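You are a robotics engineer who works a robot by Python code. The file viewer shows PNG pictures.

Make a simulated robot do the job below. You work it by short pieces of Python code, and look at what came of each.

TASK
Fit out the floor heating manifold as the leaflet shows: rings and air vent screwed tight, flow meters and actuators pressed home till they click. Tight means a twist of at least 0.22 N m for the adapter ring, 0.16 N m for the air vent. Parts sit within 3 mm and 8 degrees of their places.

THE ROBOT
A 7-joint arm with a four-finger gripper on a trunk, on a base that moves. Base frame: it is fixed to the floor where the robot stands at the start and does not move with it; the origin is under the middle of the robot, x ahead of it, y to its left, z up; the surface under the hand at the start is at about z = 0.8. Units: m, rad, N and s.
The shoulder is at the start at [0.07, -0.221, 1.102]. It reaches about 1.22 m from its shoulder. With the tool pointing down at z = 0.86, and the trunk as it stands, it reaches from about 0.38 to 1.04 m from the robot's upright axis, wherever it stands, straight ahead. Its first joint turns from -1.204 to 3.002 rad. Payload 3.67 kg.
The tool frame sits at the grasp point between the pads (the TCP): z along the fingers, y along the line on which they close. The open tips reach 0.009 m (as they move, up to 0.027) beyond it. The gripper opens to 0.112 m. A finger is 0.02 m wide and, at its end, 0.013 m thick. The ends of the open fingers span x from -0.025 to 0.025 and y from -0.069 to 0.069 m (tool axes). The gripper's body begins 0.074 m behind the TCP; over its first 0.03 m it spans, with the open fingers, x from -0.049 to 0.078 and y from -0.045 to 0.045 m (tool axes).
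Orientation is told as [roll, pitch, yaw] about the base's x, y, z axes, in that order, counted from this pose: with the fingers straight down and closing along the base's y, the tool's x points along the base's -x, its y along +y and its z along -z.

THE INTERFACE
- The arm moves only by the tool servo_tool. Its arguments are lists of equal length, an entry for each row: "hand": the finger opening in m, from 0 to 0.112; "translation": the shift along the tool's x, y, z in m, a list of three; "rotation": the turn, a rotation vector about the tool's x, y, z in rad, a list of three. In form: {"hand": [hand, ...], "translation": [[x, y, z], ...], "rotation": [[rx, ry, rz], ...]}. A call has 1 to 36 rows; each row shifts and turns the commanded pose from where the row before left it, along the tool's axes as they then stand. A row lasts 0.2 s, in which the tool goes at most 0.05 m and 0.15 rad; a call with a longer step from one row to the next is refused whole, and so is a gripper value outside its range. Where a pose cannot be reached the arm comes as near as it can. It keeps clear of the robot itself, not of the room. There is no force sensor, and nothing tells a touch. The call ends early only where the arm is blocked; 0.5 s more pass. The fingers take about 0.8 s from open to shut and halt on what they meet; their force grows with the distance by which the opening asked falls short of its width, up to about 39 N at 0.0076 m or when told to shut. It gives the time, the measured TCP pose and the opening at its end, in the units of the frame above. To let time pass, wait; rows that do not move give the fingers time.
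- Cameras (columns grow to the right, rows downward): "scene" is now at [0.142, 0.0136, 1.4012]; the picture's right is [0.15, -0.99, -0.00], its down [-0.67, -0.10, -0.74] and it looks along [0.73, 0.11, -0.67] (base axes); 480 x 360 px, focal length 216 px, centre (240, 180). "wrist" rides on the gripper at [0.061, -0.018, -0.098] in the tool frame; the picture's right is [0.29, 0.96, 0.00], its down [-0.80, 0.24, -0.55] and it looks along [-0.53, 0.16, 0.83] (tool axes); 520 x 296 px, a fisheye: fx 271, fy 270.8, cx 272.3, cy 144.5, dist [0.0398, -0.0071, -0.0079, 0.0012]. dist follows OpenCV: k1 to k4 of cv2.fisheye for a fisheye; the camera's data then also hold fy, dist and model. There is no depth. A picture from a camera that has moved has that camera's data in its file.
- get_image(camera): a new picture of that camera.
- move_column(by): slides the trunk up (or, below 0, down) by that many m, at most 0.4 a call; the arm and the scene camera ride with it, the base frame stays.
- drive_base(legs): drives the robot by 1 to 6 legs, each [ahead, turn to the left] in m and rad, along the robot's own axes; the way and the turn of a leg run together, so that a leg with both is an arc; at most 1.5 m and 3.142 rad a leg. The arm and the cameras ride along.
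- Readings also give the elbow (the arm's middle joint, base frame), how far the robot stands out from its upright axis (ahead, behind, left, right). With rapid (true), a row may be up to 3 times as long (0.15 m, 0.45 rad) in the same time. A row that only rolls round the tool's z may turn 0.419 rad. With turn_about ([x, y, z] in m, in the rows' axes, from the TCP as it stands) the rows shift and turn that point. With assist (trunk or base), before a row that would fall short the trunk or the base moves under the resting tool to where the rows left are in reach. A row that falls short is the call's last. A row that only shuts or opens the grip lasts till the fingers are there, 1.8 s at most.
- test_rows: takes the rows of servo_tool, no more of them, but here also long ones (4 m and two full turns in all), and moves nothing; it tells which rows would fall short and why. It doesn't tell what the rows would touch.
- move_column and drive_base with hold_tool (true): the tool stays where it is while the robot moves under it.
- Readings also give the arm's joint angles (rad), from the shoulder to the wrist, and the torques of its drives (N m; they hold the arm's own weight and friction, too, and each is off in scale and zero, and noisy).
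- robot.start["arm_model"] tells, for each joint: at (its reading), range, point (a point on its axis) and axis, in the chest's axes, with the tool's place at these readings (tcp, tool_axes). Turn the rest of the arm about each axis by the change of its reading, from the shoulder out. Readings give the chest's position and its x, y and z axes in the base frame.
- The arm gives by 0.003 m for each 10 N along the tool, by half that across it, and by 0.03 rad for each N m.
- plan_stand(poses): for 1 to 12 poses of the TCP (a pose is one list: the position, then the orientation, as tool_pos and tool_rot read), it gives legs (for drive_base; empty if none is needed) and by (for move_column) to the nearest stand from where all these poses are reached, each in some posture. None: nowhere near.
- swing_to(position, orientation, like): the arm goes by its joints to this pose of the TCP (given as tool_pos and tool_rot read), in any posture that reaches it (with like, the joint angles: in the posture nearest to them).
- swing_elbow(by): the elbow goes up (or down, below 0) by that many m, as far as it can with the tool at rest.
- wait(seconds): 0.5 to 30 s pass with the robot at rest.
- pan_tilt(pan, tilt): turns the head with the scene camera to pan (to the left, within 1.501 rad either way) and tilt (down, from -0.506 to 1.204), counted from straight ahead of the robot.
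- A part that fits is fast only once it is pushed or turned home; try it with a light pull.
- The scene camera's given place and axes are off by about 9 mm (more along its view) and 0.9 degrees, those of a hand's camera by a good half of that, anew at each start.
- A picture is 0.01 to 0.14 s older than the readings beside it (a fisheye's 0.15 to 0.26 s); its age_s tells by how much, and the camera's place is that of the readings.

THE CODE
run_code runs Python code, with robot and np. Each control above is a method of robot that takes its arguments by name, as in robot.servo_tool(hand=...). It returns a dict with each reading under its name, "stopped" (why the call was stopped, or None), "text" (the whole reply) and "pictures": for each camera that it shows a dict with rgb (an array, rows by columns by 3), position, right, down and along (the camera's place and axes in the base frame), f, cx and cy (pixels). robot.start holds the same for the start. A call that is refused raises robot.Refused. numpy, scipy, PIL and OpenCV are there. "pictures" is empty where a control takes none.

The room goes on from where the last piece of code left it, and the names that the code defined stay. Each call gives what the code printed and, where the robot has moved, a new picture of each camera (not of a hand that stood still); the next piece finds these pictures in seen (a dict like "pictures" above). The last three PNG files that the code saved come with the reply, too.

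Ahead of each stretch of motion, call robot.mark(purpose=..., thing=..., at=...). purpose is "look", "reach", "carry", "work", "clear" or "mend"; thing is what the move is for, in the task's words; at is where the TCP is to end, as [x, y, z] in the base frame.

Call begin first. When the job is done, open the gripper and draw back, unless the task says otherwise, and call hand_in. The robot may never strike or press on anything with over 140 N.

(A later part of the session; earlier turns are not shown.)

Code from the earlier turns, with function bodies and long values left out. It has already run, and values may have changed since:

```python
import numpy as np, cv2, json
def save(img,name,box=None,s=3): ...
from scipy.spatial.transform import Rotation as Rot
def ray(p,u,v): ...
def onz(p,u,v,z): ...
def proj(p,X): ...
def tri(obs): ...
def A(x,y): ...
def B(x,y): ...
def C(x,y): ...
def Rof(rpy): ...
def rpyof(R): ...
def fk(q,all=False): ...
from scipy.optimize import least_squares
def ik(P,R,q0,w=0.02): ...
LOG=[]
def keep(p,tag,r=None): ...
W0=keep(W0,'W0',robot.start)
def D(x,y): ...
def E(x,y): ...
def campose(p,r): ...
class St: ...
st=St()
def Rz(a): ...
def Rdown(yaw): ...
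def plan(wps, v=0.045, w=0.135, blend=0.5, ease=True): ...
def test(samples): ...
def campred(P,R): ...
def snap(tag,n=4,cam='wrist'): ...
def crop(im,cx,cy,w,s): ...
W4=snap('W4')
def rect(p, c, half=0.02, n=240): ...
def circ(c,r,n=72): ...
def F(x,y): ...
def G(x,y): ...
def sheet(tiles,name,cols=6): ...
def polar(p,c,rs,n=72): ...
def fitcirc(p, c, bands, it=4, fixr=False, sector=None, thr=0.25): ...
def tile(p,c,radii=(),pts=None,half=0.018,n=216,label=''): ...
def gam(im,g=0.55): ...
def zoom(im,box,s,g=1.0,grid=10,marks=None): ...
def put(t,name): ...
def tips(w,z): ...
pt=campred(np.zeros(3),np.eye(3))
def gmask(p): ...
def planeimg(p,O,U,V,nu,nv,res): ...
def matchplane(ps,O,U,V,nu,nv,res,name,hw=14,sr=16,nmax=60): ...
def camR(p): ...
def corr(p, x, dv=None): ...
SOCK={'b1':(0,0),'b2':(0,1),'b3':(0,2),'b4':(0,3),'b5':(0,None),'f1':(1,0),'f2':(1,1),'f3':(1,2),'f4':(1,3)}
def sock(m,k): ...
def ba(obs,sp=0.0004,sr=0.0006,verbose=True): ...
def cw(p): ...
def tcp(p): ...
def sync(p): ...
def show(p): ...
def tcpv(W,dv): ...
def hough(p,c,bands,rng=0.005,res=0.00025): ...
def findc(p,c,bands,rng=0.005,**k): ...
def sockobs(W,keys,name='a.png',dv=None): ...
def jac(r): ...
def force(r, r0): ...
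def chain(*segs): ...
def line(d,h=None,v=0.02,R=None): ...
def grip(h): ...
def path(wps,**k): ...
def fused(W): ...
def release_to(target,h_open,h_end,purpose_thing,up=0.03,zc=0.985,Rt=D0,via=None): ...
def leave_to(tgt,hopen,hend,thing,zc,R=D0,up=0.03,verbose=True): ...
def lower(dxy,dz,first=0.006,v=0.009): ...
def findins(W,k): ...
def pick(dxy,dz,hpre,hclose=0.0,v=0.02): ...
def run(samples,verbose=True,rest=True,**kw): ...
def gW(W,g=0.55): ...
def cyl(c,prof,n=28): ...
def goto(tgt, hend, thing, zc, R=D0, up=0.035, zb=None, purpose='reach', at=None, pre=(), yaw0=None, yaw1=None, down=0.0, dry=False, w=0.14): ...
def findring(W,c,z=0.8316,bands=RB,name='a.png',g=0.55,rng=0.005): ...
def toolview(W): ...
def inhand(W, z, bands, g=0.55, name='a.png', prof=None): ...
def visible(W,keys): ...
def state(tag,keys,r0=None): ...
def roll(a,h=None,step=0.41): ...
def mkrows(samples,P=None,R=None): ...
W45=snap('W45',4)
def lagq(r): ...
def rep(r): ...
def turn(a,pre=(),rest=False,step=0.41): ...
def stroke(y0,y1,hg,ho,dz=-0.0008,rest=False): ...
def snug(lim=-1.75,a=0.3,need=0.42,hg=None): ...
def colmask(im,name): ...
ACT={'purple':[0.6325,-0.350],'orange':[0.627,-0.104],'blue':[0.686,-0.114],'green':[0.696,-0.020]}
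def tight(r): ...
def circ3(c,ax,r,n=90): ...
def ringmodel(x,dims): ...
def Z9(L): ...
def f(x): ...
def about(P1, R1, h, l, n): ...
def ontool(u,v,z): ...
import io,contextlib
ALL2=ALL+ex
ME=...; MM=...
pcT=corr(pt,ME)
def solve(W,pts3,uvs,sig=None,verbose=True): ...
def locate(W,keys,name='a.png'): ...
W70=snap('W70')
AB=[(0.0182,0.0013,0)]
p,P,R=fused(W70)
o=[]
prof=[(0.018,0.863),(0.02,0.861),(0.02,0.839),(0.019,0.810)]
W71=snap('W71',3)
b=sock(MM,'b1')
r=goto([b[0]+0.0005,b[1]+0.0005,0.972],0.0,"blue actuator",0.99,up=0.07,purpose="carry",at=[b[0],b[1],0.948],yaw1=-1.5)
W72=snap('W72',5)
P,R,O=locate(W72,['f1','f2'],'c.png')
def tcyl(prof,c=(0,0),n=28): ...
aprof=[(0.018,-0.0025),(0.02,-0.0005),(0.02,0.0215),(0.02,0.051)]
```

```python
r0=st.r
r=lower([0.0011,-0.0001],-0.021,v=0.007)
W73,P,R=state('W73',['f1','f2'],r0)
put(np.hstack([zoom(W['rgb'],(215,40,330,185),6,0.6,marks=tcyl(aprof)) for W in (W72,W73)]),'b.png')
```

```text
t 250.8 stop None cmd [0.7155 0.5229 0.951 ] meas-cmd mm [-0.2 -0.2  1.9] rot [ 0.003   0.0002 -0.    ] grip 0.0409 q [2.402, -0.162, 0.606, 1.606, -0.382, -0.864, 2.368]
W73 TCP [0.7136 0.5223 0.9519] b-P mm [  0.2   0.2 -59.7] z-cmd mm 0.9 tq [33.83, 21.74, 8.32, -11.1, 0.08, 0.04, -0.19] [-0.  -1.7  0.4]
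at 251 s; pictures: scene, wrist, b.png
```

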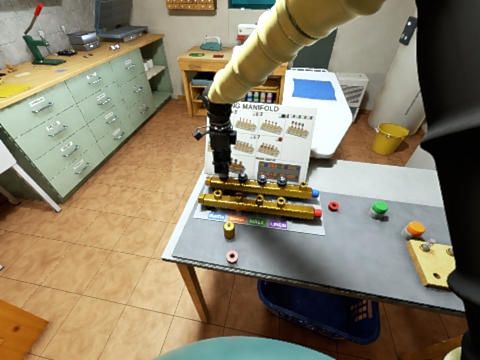

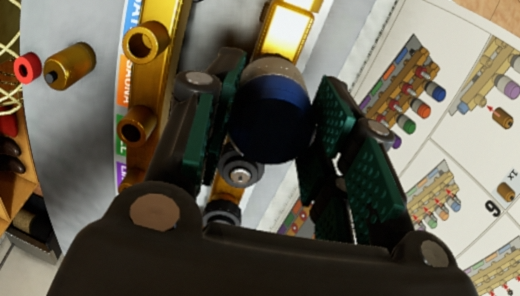

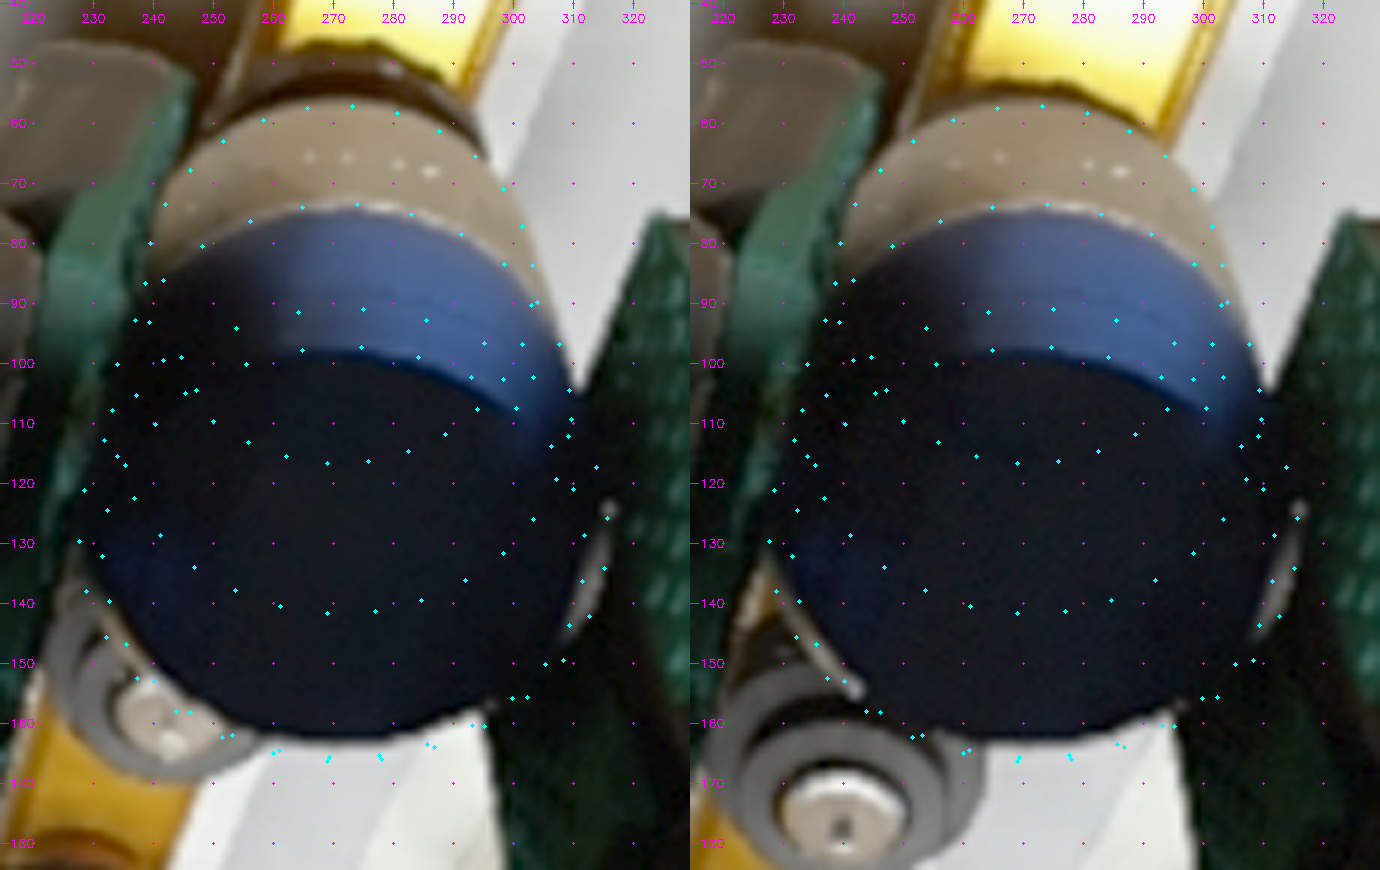

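```python
robot.mark(purpose="work",thing="blue actuator",at=[b[0],b[1],0.947])
r0=st.r
r=run(chain(line([0,0,-0.006],v=0.003)));W74,P,R=state('W74',['f1','f2'],r0)
r=run(chain(line([0,0,-0.005],v=0.003)));W75,P,R=state('W75',['f1','f2'],r0)
put(np.hstack([zoom(W['rgb'],(215,40,330,185),6,0.6,marks=tcyl(aprof)) for W in (W74,W75)]),'b.png')
```

```text
t 251.7 stop None cmd [0.7155 0.5229 0.945 ] meas-cmd mm [-1.2 -1.2  5.8] rot [ 0.001   0.0001 -0.    ] grip 0.0409 q [2.398, -0.161, 0.609, 1.604, -0.391, -0.866, 2.375]
W74 TCP [0.7133 0.5227 0.9493] b-P mm [  0.6  -0.3 -57.1] z-cmd mm 4.3 tq [28.84, 20.03, 4.27, -8.91, -0.42, -0.16, -0.18] [ 3.3 -2.2 -9.1]
t 252.6 stop None cmd [0.7155 0.5229 0.94  ] meas-cmd mm [-1.2 -1.2 10.8] rot [ 0.003   0.0002 -0.    ] grip 0.0409 q [2.396, -0.162, 0.607, 1.602, -0.389, -0.866, 2.374]
W75 TCP [0.7131 0.5225 0.9489] b-P mm [  0.7  -0.1 -56.7] z-cmd mm 8.9 tq [23.91, 14.93, 3.09, -5.28, -0.41, 0.36, -0.16] [  1.9  -0.8 -18.1]
at 253 s; pictures: scene, wrist, b.png
```

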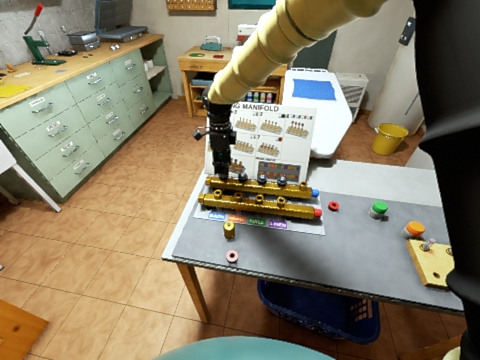

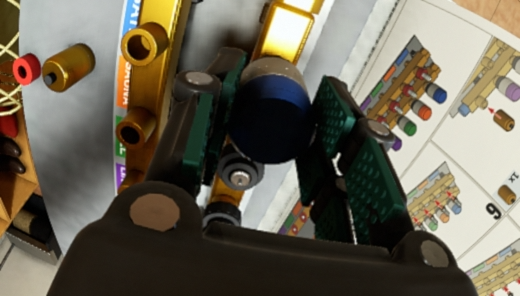

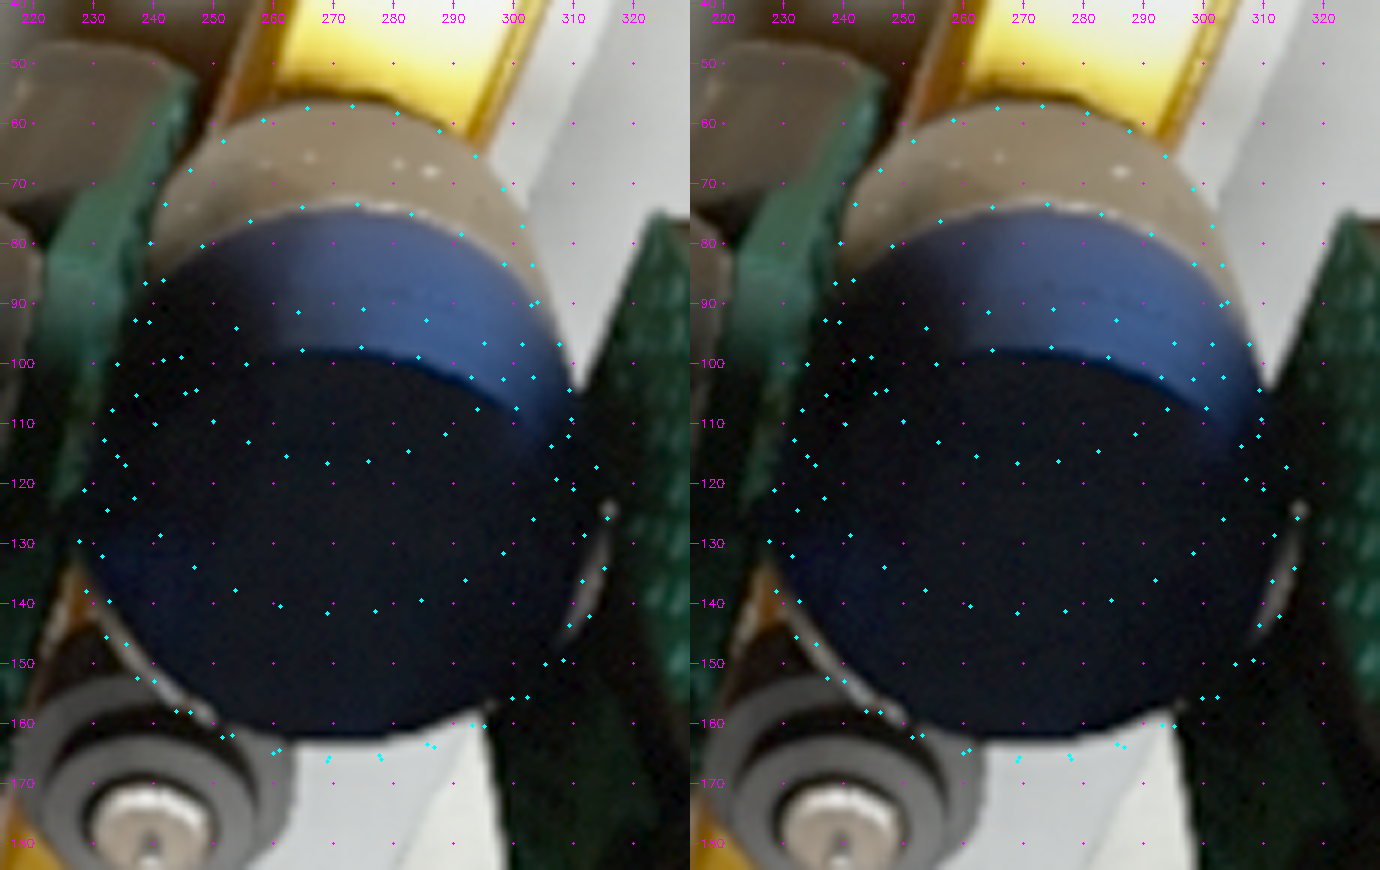

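```python
r=run(chain(line([0,0,-0.004],v=0.004)));W76,P,R=state('W76',['f1','f2'],r0)
r=run(chain(line([0,0,0.0175],v=0.009)));W77,P,R=state('W77',['f1','f2'],r0)
put(np.hstack([zoom(W['rgb'],(215,40,330,185),6,0.6,marks=tcyl(aprof)) for W in (W76,W77)]),'b.png')
```

```text
t 253.3 stop None cmd [0.7155 0.5229 0.936 ] meas-cmd mm [-1.2 -1.2 14.8] rot [ 0.003   0.0002 -0.    ] grip 0.0409 q [2.395, -0.162, 0.607, 1.6, -0.387, -0.866, 2.372]
W76 TCP [0.713  0.5224 0.9485] b-P mm [  0.9   0.1 -56.4] z-cmd mm 12.5 tq [19.01, 11.14, 1.87, -3.45, -0.31, 0.07, -0.17] [  3.9   1.7 -27.1]
t 254.2 stop None cmd [0.7155 0.5229 0.9535] meas-cmd mm [-1.1 -1.2 -2.7] rot [ 0.003   0.0002 -0.    ] grip 0.0409 q [2.403, -0.162, 0.606, 1.606, -0.382, -0.862, 2.37]
W77 TCP [0.7136 0.523  0.9502] b-P mm [  0.3  -0.6 -58. ] z-cmd mm -3.3 tq [38.1, 25.38, 7.81, -13.47, -0.36, -0.26, -0.17] [ 0.9 -2.9  7. ]
at 254 s; pictures: scene, wrist, b.png
```

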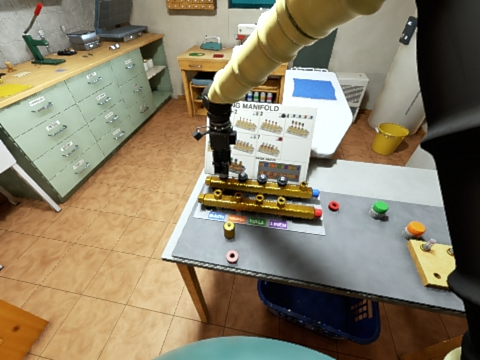

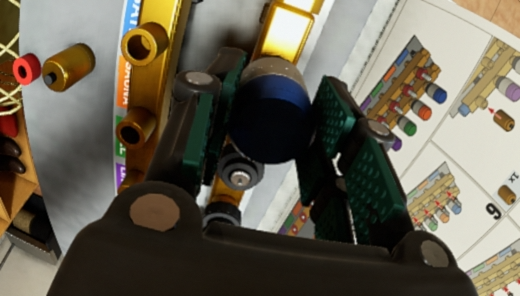

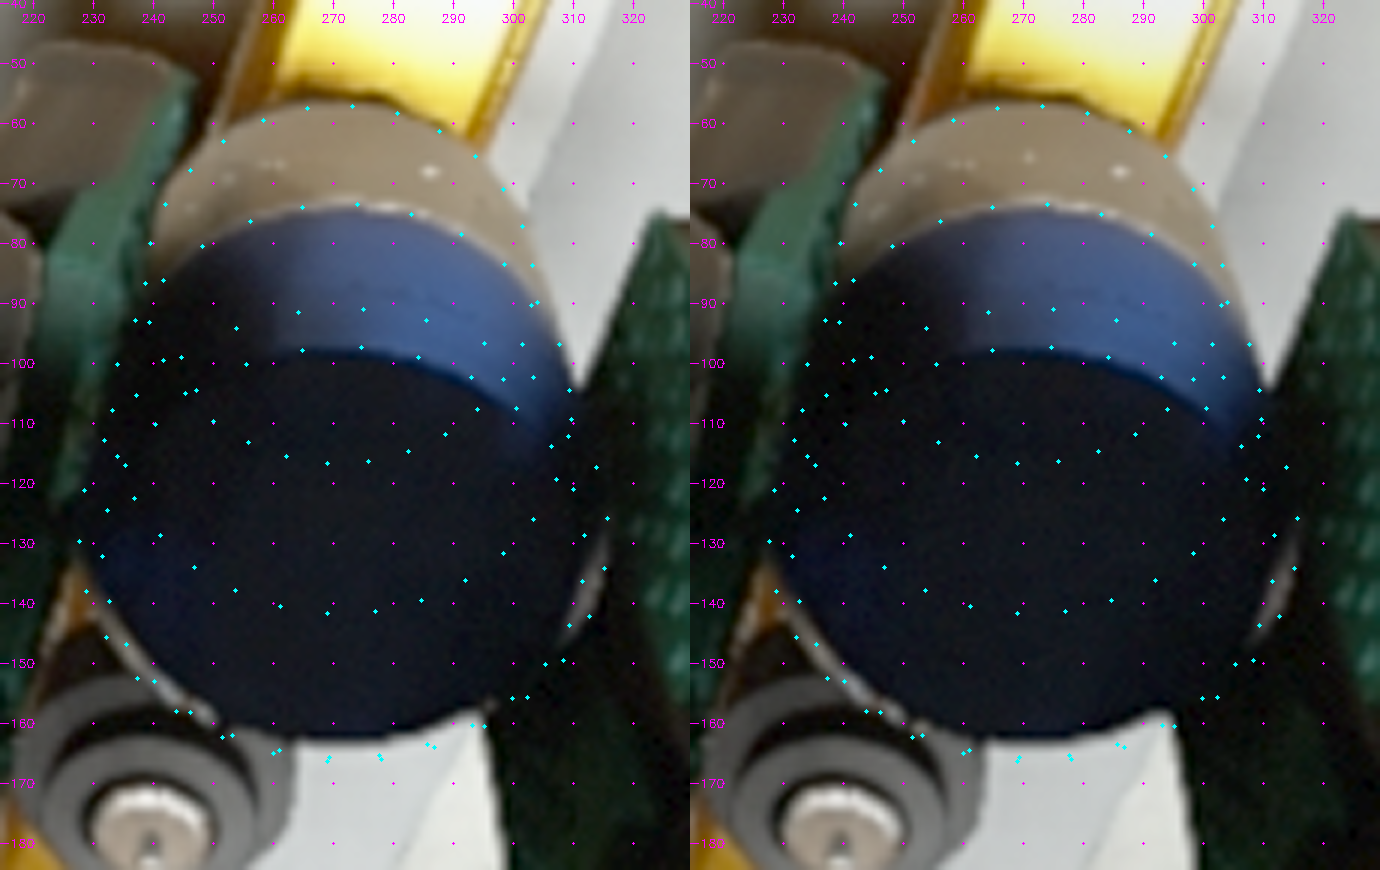

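```python
def solve(W,pts3,uvs,sig=None,verbose=True):
    P0,R0_=tcp(W);free=np.linalg.norm(W['cP']-(W['tool_pos']+P0)/2)<0.0035
    pf=((W['tool_pos']+W['cP']+P0)/3 if free else (W['tool_pos']+P0)/2)-P0
    rf=Rot.from_matrix(Rof(W['tool_rot'])@R0_.T).as_rotvec()*0.5
    sig=np.full(len(pts3),0.3) if sig is None else np.array(sig)
    def f(d):
        pr=proj(corr(W,ME,d),np.array(pts3))
        return np.r_[((pr-np.array(uvs))/sig[:,None]).ravel(),(d[:3]-pf*0.7)/0.001,(d[3:]-rf)/0.0016]
    s=least_squares(f,np.zeros(6),x_scale=0.001);P,R=tcpv(W,s.x);W['dv']=s.x
    if verbose: print('dv',s.x*1000,'res',np.round(s.fun[:-6]*np.repeat(sig,2),2),'TCP',P,'rpy',rpyof(R))
    return P,R
robot.mark(purpose="clear",thing="blue actuator",at=(st.P+[0,0,0.04]).tolist())
run(chain(grip(0.056)),rest=False,verbose=False)
ACT['orange']=[0.6285,-0.1042]
r=goto(ACT['orange']+[0.912],0.058,"orange actuator",0.995,up=0.04,zb=0.955,at=ACT['orange']+[0.861],yaw1=-0.1,down=0.015)
W78=snap('W78');d=findring(W78,ACT['orange'],z=0.8635,bands=AB,g=1.0);print(r['elbow'])
S7=snap('S7',4,'scene');put(zoom(S7['rgb'],(190,150,330,225),9),'b.png')
```

```text
t 259.7 stop None cmd [ 0.6285 -0.1042  0.912 ] meas-cmd mm [-2.7  0.2  0.6] rot [ 0.0018 -0.0022 -0.005 ] grip 0.0576 q [2.775, 0.983, 0.098, 2.068, -1.192, -1.051, 0.693]
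centre [ 0.6273 -0.1031  0.8635] [0.0178] TCP [ 0.6262 -0.1046  0.9124] d [ 0.0012  0.0014 -0.0489]
[0.2555, -0.3129, 1.3621]
at 260 s; pictures: scene, wrist, a.png, b.png
```

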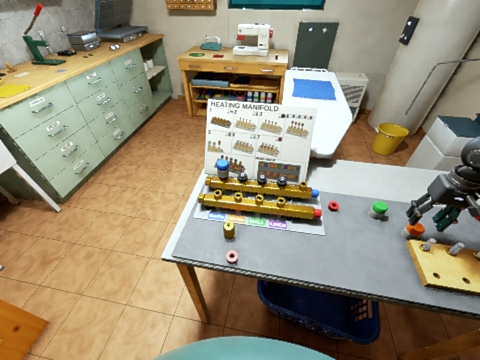

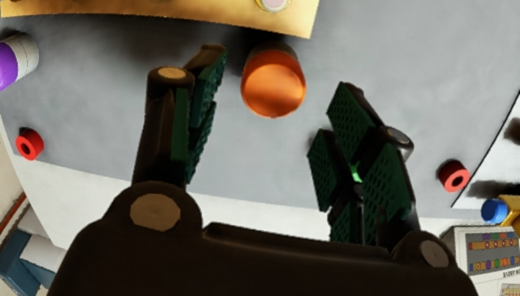

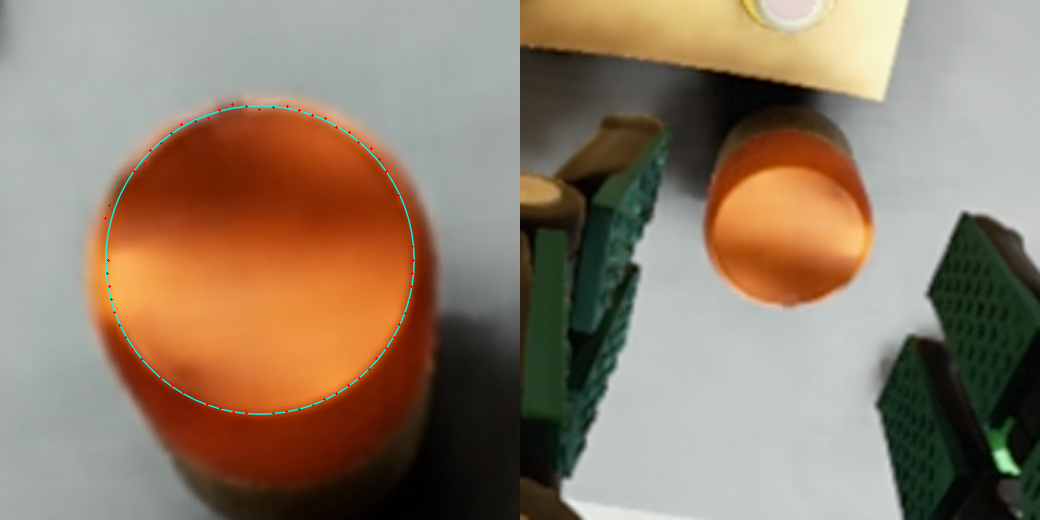

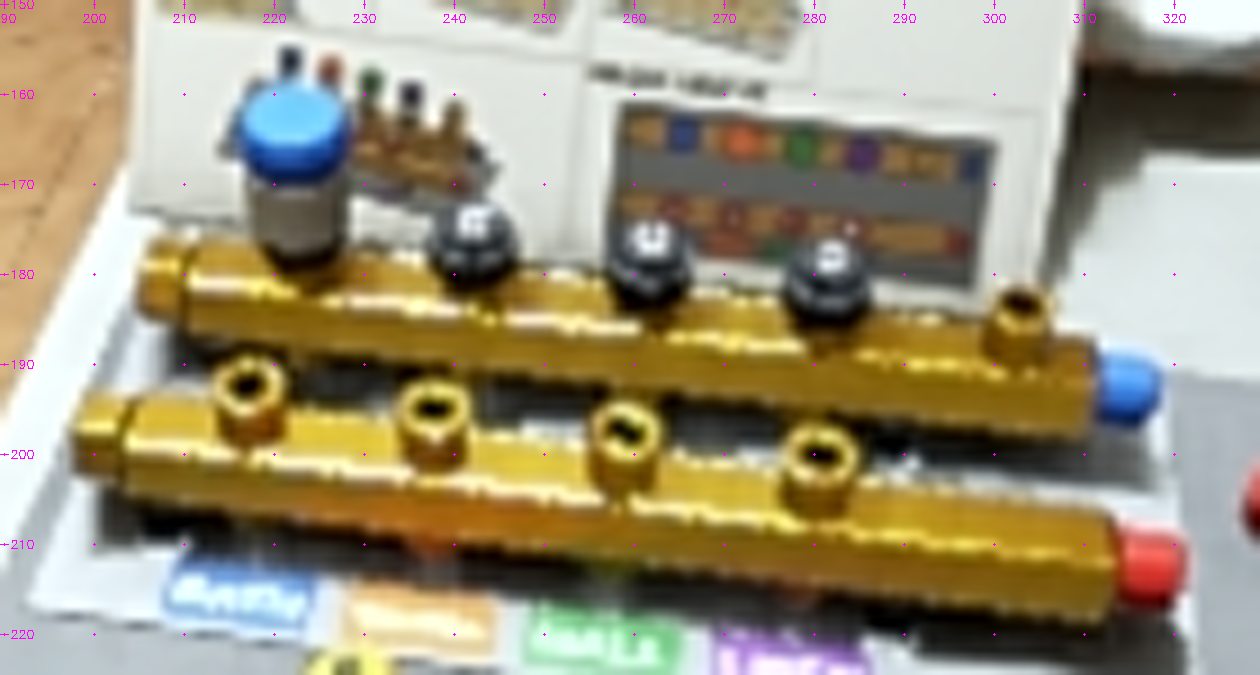

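```python
def carry_act(name,k,keys,dxy,dz,up=0.07):
    global b,r0
    r=pick(dxy,dz,0.056,0.0,v=0.025)
    assert 0.038<r['grip_width']<0.043
    b=sock(MM,k)
    r=goto([b[0]+0.0013,b[1]+0.0003,0.971],0.0,name+" actuator",0.99,up=up,purpose="carry",at=[b[0],b[1],0.949],yaw1=-1.5)
    W=snap('Wh'+k,5);print(r['joint torques'])
    P,R,O=locate(W,keys,'c.png');print('in tool',R.T@(b-P),'base',b-P);r0=r
    put(np.hstack([zoom(x['rgb'],(215,40,330,185),6,0.6,marks=tcyl(aprof)) for x in (W72,W)]),'b.png')
    return b-P
d=carry_act('orange','b2',['f2','f3'],[0.0011,0.0013],-0.0513)
```

```text
t 261.4 stop None cmd [ 0.6296 -0.1029  0.8607] meas-cmd mm [-4.1 -2.5  0.9] rot [-0.0033 -0.0027 -0.006 ] grip 0.0411 q [2.677, 0.979, 0.094, 2.073, -1.26, -0.963, 0.733]
t 266.1 stop None cmd [0.7166 0.4528 0.971 ] meas-cmd mm [-0.4 -0.3  0. ] rot [ 0.0002 -0.003  -0.001 ] grip 0.0415 q [2.452, -0.065, 0.567, 1.7, -0.414, -0.852, 2.327]
[33.57, 16.82, 9.42, -11.12, 0.24, 0.3, -0.07]
f2 [-1.0533 -0.2751  0.    ] [0.0087 0.0128]
f3 [-1.0016 -0.3694  0.    ] [0.0082 0.013 ]
dv [ 0.8387  0.3563 -0.1919 -0.5519 -0.388   0.5642] res [ 0.05  0.02 -0.03 -0.06] TCP [0.7159 0.4532 0.9703] rpy [ 0.003   0.0012 -1.5019]
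in tool [-0.0007 -0.0009  0.0781] base [-0.0006 -0.0007 -0.0781]
at 266 s; pictures: scene, wrist, c.png, b.png
```

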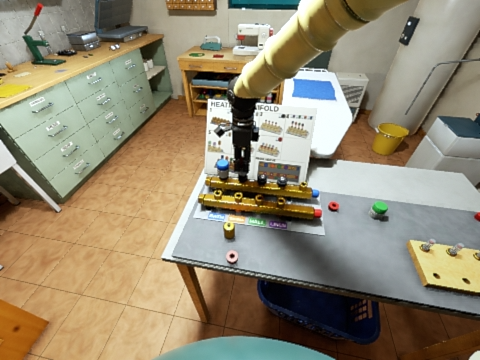

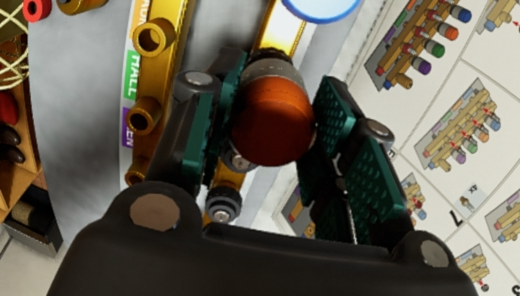

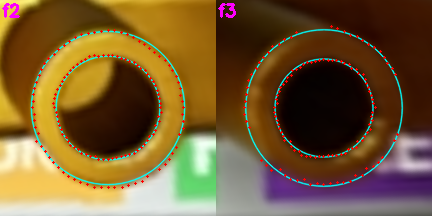

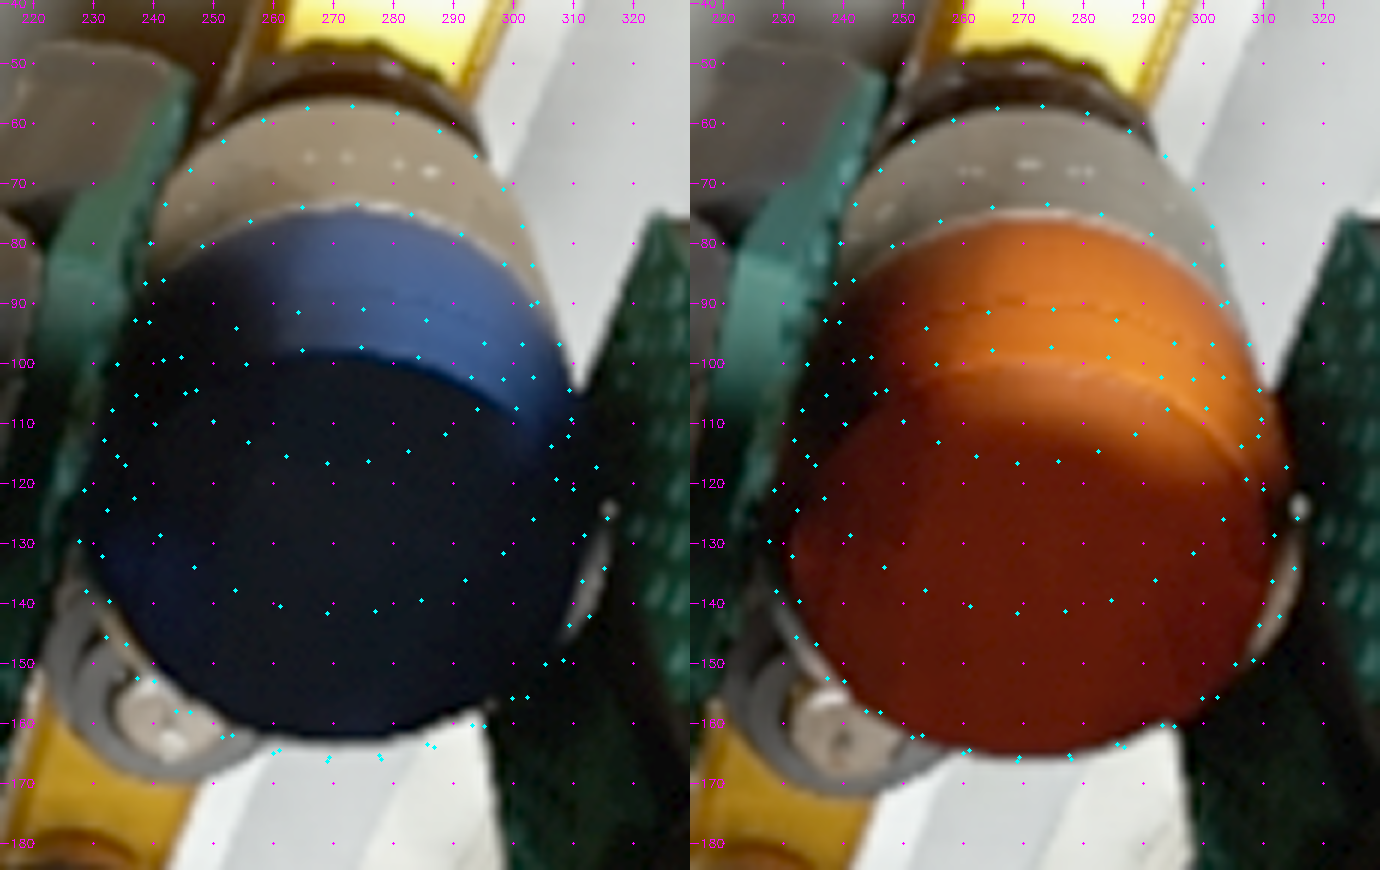

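```python
def seat_act(name,keys,dxy):
    r0=st.r;z0=st.P[2]
    r=lower(dxy,0.9515-z0,v=0.007);Wa,P,R=state('Wl',keys,r0)
    if r['tool_pos'][2]-st.P[2]>0.0035: print('early contact');return False
    robot.mark(purpose="work",thing=name+" actuator",at=[b[0],b[1],0.949]);r0=r
    r=run(chain(line([0,0,0.9405-st.P[2]],v=0.004)),verbose=False);Wb,P1,R=state('Wp',keys,r0);z1=r['tool_pos'][2]
    r=run(chain(line([0,0,0.9535-st.P[2]],v=0.007)),verbose=False);Wc,P2,R=state('Wq',keys,r0)
    print('reading z pressed',z1,'pulled',r['tool_pos'][2],'picture change',np.abs(Wb['rgb'].astype(float)-Wc['rgb'])[:, :180].mean(),np.abs(Wb['rgb'].astype(float)-Wa['rgb'])[:, :180].mean())
    put(np.hstack([zoom(x['rgb'],(215,40,330,195),4,0.6) for x in (Wa,Wb,Wc)]),'b.png');return True
seat_act('orange',['f2','f3'],[-0.0008,0.0])
```

```text
t 267.2 stop None cmd [0.7158 0.4528 0.9515] meas-cmd mm [-0.1  0.   0.3] rot [ 0.0002 -0.003  -0.001 ] grip 0.0408 q [2.435, -0.075, 0.555, 1.707, -0.415, -0.819, 2.327]
Wl TCP [0.715  0.4529 0.9511] b-P mm [  0.3  -0.4 -59. ] z-cmd mm -0.4 tq [34.0, 16.63, 9.34, -10.71, 0.08, -0.02, -0.19] [-1.1 -0.6  0.7]
Wp TCP [0.715  0.4535 0.9488] b-P mm [  0.3  -1.  -56.7] z-cmd mm 8.3 tq [25.0, 10.72, 4.76, -5.39, 0.08, -0.54, -0.14] [  0.9  -0.9 -16.2]
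Wq TCP [0.7148 0.4523 0.954 ] b-P mm [  0.5   0.2 -61.9] z-cmd mm 0.5 tq [32.65, 15.67, 9.44, -11.06, 0.05, 0.46, -0.25] [ 1.9  2.  -2.7]
reading z pressed 0.9489 pulled 0.956 picture change 10.047754004004004 6.6815815815815816
at 269 s; pictures: scene, wrist, b.png
```

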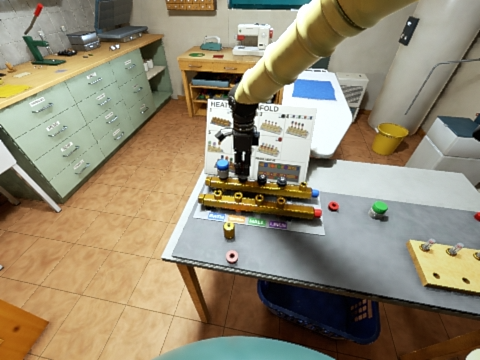

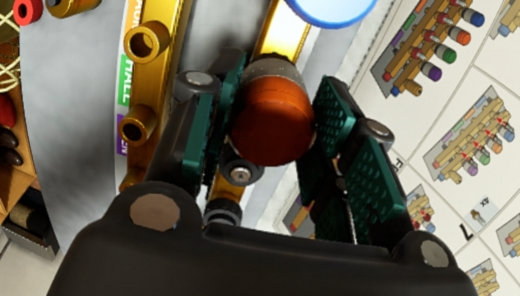

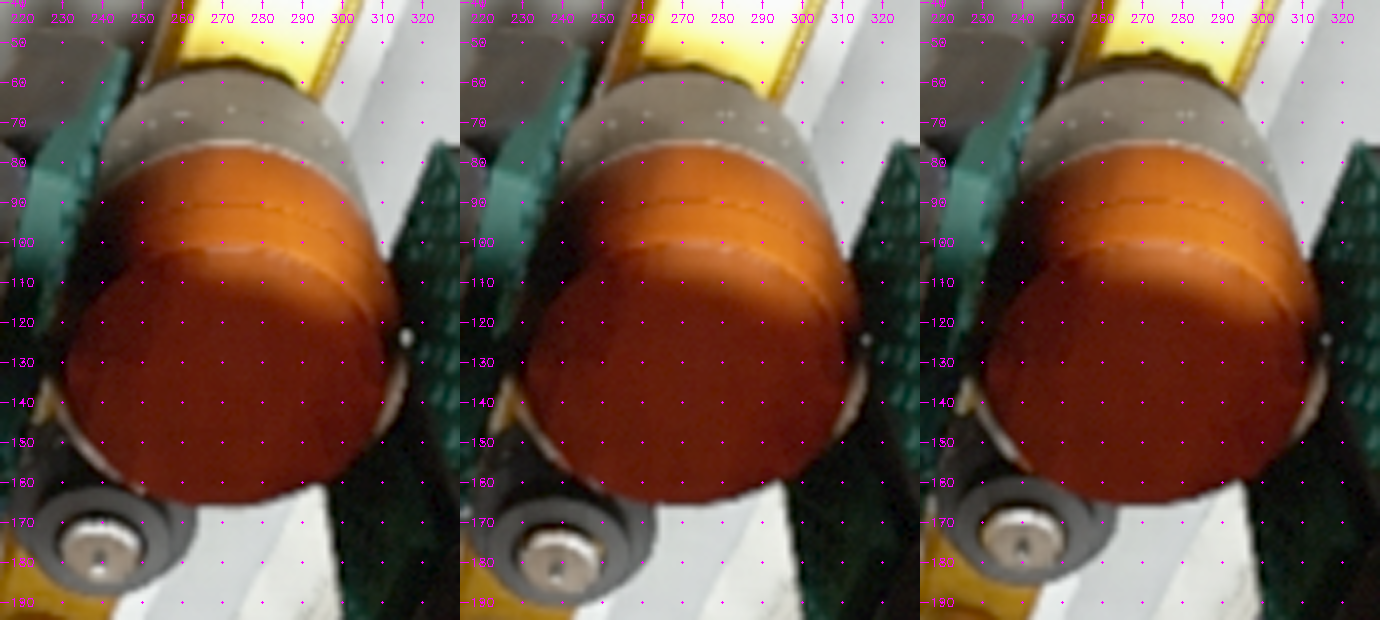

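```python
def press_pull(keys,zp,zq,name,pre=()):
    r0=st.r
    r=run(chain(*pre,lambda:line([0,0,zp-st.P[2]],v=0.005)()),verbose=False);Wb,P1,R=state('Wp',keys,r0);z1=r['tool_pos'][2]
    r=run(chain(line([0,0,zq-st.P[2]],v=0.007)),verbose=False);Wc,P2,R=state('Wq',keys,r0)
    print('reading z pressed',z1,'pulled',r['tool_pos'][2],'picture change',np.abs(Wb['rgb'].astype(float)-Wc['rgb'])[:, :180].mean())
    put(np.hstack([zoom(x['rgb'],(215,40,330,195),5,0.6) for x in (Wb,Wc)]),'b.png');return P1,P2
robot.mark(purpose="mend",thing="orange actuator",at=[b[0],b[1],0.949])
press_pull(['f2','f3'],0.9345,0.9525,'orange',pre=[line([0,-0.0003,0.008],v=0.008),grip(0.0)])
```

```text
Wp TCP [0.7149 0.453  0.9485] b-P mm [  0.4  -0.5 -56.3] z-cmd mm 14.0 tq [17.54, 4.87, 3.1, -0.1, 0.42, -0.68, -0.08] [ -3.1  -1.5 -26.2]
Wq TCP [0.7138 0.4521 0.9535] b-P mm [  1.5   0.4 -61.4] z-cmd mm 1.0 tq [33.09, 15.52, 9.15, -10.73, 0.25, 0.19, -0.2] [-0.8 -0.8  0.6]
reading z pressed 0.9482 pulled 0.9531 picture change 13.849117867867868
at 273 s; pictures: scene, wrist, b.png
```

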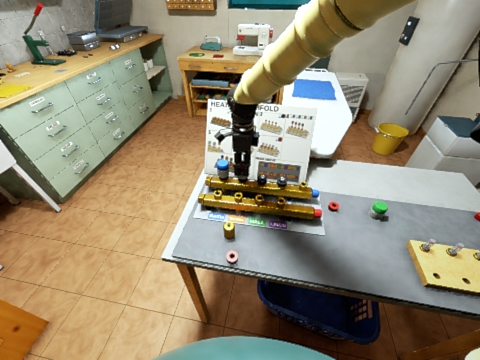

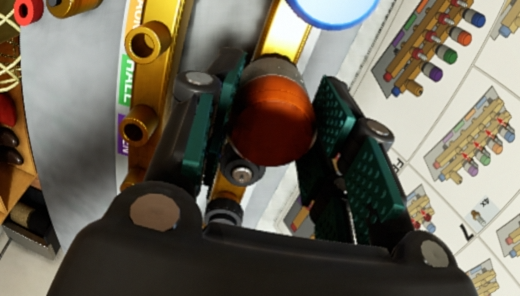

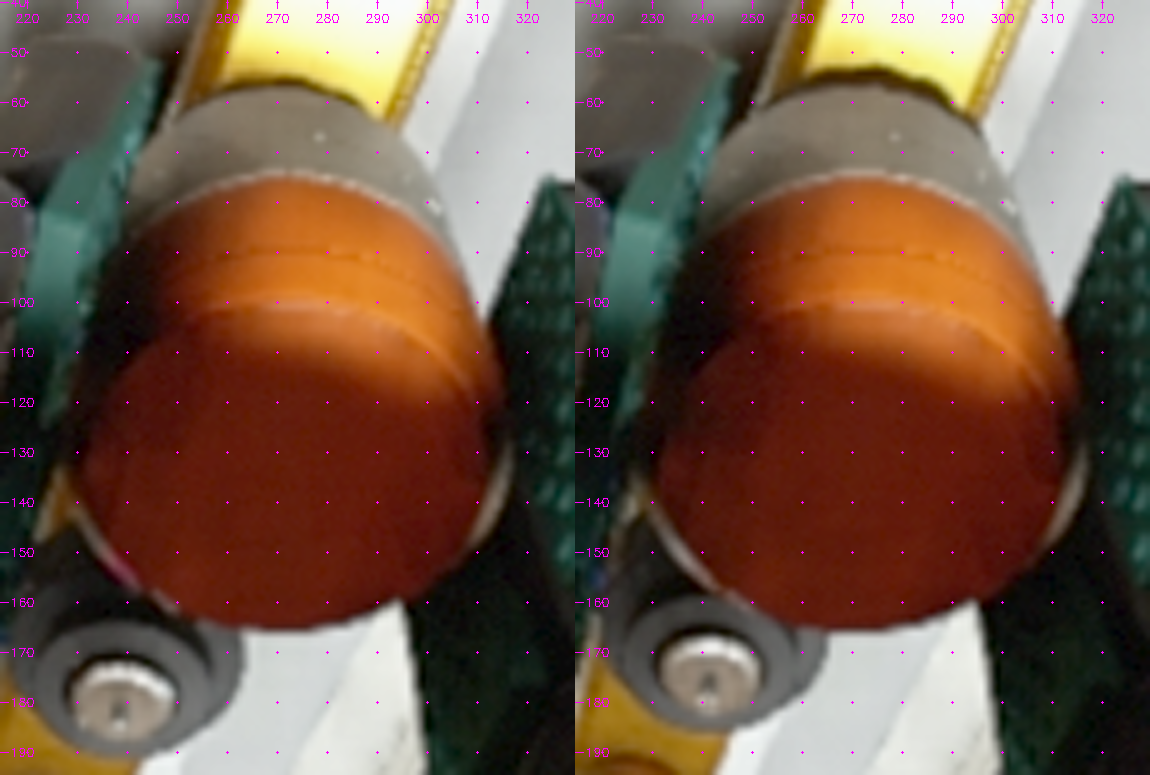

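```python
Wp=[w for w in LOG if w['tag']=='Wp'];Wq=[w for w in LOG if w['tag']=='Wq'];Wl=[w for w in LOG if w['tag']=='Wl']
tiles=[]
for W,k,keys in ((W73,'b1',['f1','f2']),(W74,'b1',['f1','f2']),(W75,'b1',['f1','f2']),(W76,'b1',['f1','f2']),(W77,'b1',['f1','f2']),(Wl[0],'b2',['f2','f3']),(Wp[0],'b2',['f2','f3']),(Wp[1],'b2',['f2','f3']),(Wq[1],'b2',['f2','f3'])):
    with contextlib.redirect_stdout(io.StringIO()): o=sockobs(W,keys,None)
    print(W['tag'],'f px',np.round([q[2] for q in o],2).ravel(),'reading',W['tool_pos'],tcp(W)[0],'cmd',W['cP'])
    P,R=solve(W,[sock(MM,q[0]) for q in o],[q[2] for q in o],verbose=False);print('    socket in tool',R.T@(sock(MM,k)-P)*1000,rpyof(R))
put(np.vstack([np.hstack([zoom(x['rgb'],(240,45,305,85),11,0.7) for x in (W77,Wp[1])]),np.hstack([zoom(x['rgb'],(215,150,280,200),11,0.7) for x in (W77,Wp[1])])]),'b.png')
```

```text
W73 f px [139.25  45.15 130.56 132.71] reading [0.7153 0.5227 0.9529] [0.7132 0.523  0.9515] cmd [0.7155 0.5229 0.951 ]
    socket in tool [-0.0465  0.1907 59.7175] [ 0.001   0.0037 -1.5006]
W74 f px [138.21  46.94 129.66 134.87] reading [0.7143 0.5217 0.9508] [0.7124 0.5223 0.9505] cmd [0.7155 0.5229 0.945 ]
    socket in tool [-0.6431  0.4562 57.5536] [ 0.      0.0032 -1.5004]
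W75 f px [138.2   46.99 129.67 134.93] reading [0.7143 0.5217 0.9508] [0.7125 0.5222 0.9505] cmd [0.7155 0.5229 0.94  ]
    socket in tool [-0.6864  0.45   57.5837] [ 0.0001  0.0042 -1.5004]
W76 f px [138.17  46.97 129.6  134.92] reading [0.7143 0.5217 0.9508] [0.7124 0.5222 0.9505] cmd [0.7155 0.5229 0.936 ]
    socket in tool [-0.6713  0.4294 57.5862] [ 0.0003  0.0042 -1.5002]
W77 f px [138.25  46.93 129.67 134.82] reading [0.7144 0.5217 0.9508] [0.7124 0.5222 0.9505] cmd [0.7155 0.5229 0.9535]
    socket in tool [-0.6827  0.4238 57.6771] [-0.0001  0.0043 -1.5003]
Wl f px [138.37  46.25 130.14 133.88] reading [0.7157 0.4528 0.9518] [0.7148 0.453  0.9514] cmd [0.7158 0.4528 0.9515]
    socket in tool [-0.4477  0.0986 58.965 ] [ 0.0037  0.0007 -1.5018]
Wp f px [136.54  48.22 128.76 136.23] reading [0.716  0.4526 0.9489] [0.7147 0.4541 0.9491] cmd [0.7158 0.4528 0.9405]
    socket in tool [-1.1814 -0.0206 56.6672] [ 0.0041  0.0024 -1.5015]
Wp f px [135.63  47.86 127.72 136.34] reading [0.7158 0.4522 0.9482] [0.7153 0.4532 0.9488] cmd [0.7158 0.4525 0.9345]
    socket in tool [-0.72   -0.3106 56.3219] [ 0.0116  0.0027 -1.5011]
Wq f px [141.86  44.98 132.93 131.98] reading [0.7156 0.4517 0.9531] [0.716  0.4519 0.9534] cmd [0.7158 0.4525 0.9525]
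    socket in tool [ 0.2094  1.3497 61.3817] [ 0.0032  0.0009 -1.5035]
at 273 s; pictures: b.png
```

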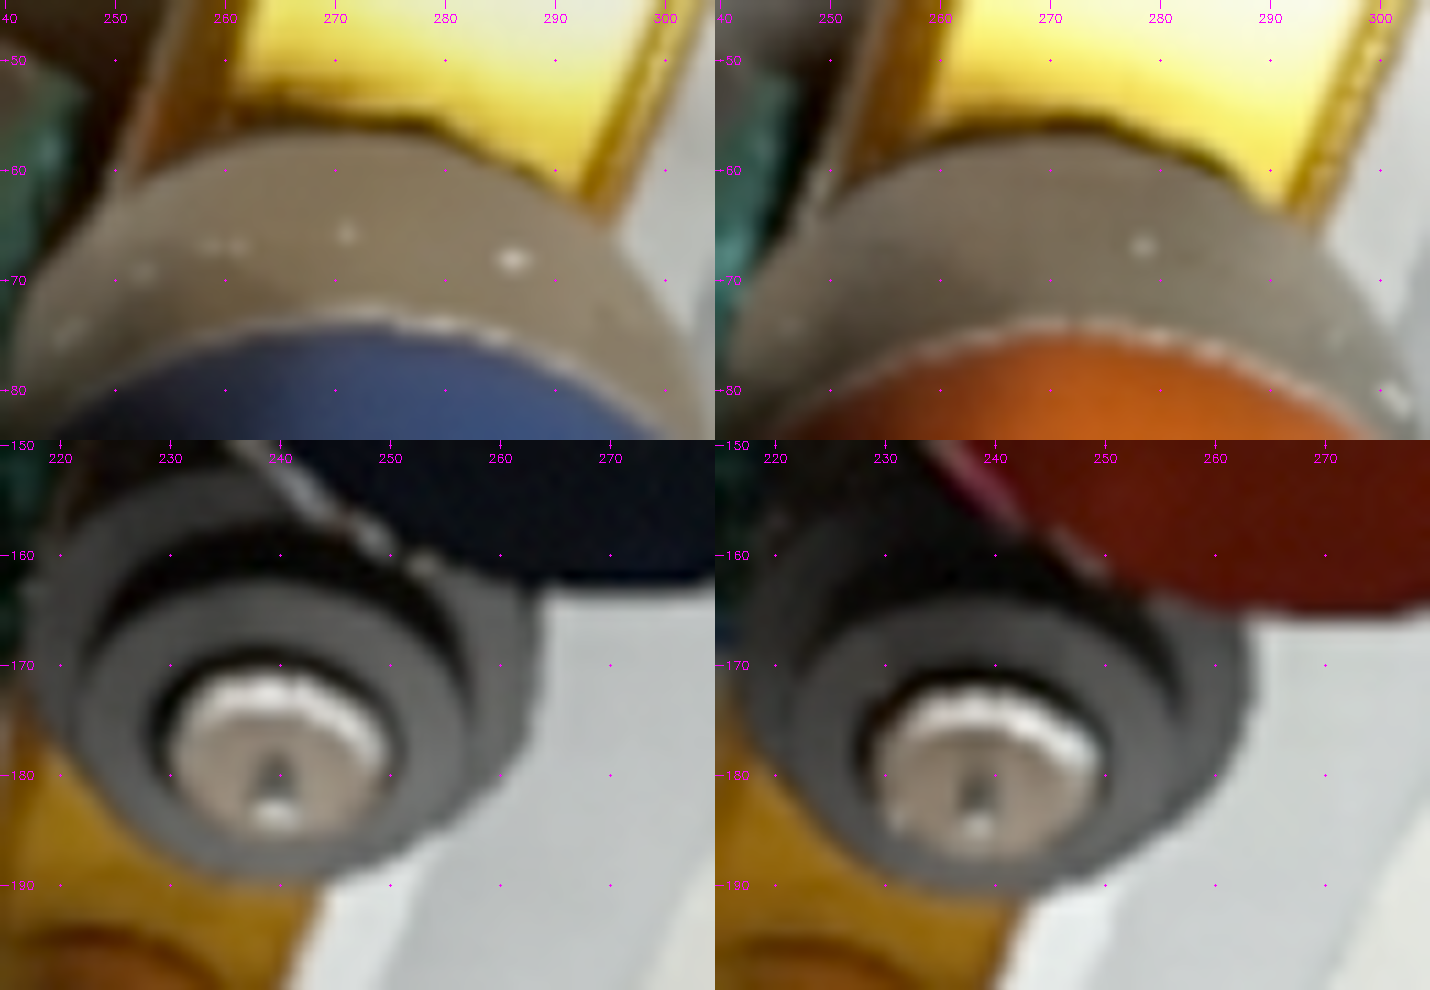

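```python
r=run(chain(line([0.0005,0,0.028],v=0.014)));Wx,P,R=state('Wx',['f2','f3'],r0);print(R.T@(b-P)*1000,rpyof(R))
put(np.hstack([zoom(x['rgb'],(215,30,330,185),5,0.6,marks=tcyl(aprof)) for x in (W72,Wx)]),'b.png')
```

```text
t 274.0 stop None cmd [0.7163 0.4525 0.9805] meas-cmd mm [-2.2 -1.1  1.2] rot [ 0.0012 -0.0029 -0.004 ] grip 0.0408 q [2.466, -0.056, 0.574, 1.7, -0.41, -0.869, 2.323]
Wx TCP [0.7144 0.4508 0.9815] b-P mm [  0.9   1.7 -89.4] z-cmd mm 1.0 tq [32.75, 15.39, 9.62, -11.3, 0.24, 0.02, -0.17] [ 1.1  2.  -2. ]
[ 1.5827  0.8041 89.3922] [ 0.0027  0.0008 -1.5023]
at 274 s; pictures: scene, wrist, b.png
```

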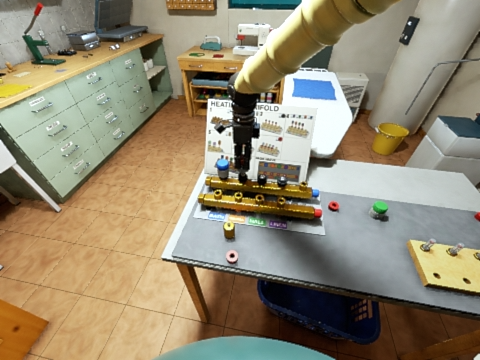

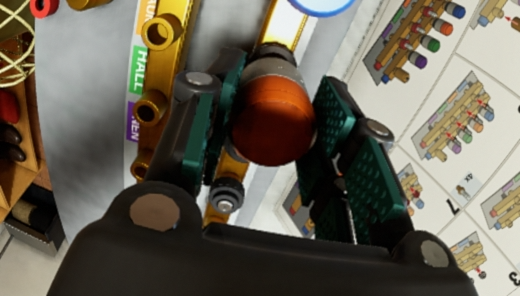

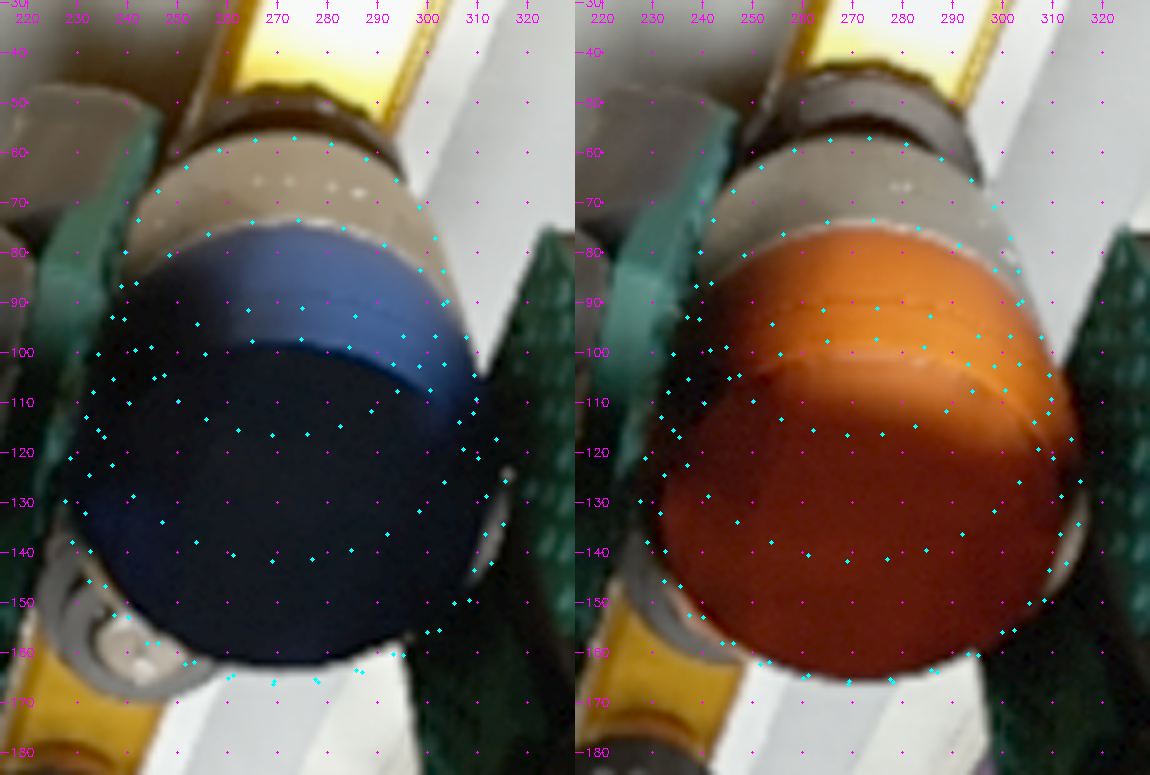

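```python
r=lower([0,0.0008],-0.0195,v=0.007);Wx,P,R=state('Wx',['f2','f3'],r0)
e=(b-P)[:2]-[0.0003,-0.0005];print(e)
assert np.linalg.norm(e)<0.002
press_pull(['f2','f3'],0.938,0.952,'orange',pre=[line([e[0],e[1],-0.003]),line([0,0,-0.007],v=0.0036)])
```

```text
t 275.0 stop None cmd [0.7163 0.4533 0.961 ] meas-cmd mm [-1.6 -1.1  0.6] rot [ 0.0012 -0.0029 -0.004 ] grip 0.0408 q [2.447, -0.07, 0.56, 1.707, -0.41, -0.836, 2.325]
Wx TCP [0.7146 0.4523 0.9614] b-P mm [  0.7   0.2 -69.2] z-cmd mm 0.4 tq [33.12, 15.51, 9.11, -10.58, 0.13, 0.29, -0.06] [-0.3  0.4 -1.3]
[0.0004 0.0007]
Wp TCP [0.7152 0.4533 0.9489] b-P mm [  0.1  -0.8 -56.8] z-cmd mm 10.9 tq [22.06, 8.28, 5.19, -6.02, -0.09, 1.2, -0.14] [  3.9   2.7 -20.1]
Wq TCP [0.7159 0.454  0.9531] b-P mm [ -0.6  -1.5 -61. ] z-cmd mm 1.1 tq [33.76, 16.56, 9.0, -10.84, 0.15, 0.36, -0.3] [-0.1 -1.   1.4]
reading z pressed 0.9492 pulled 0.9539 picture change 8.157582582582583
at 278 s; pictures: scene, wrist, b.png
```

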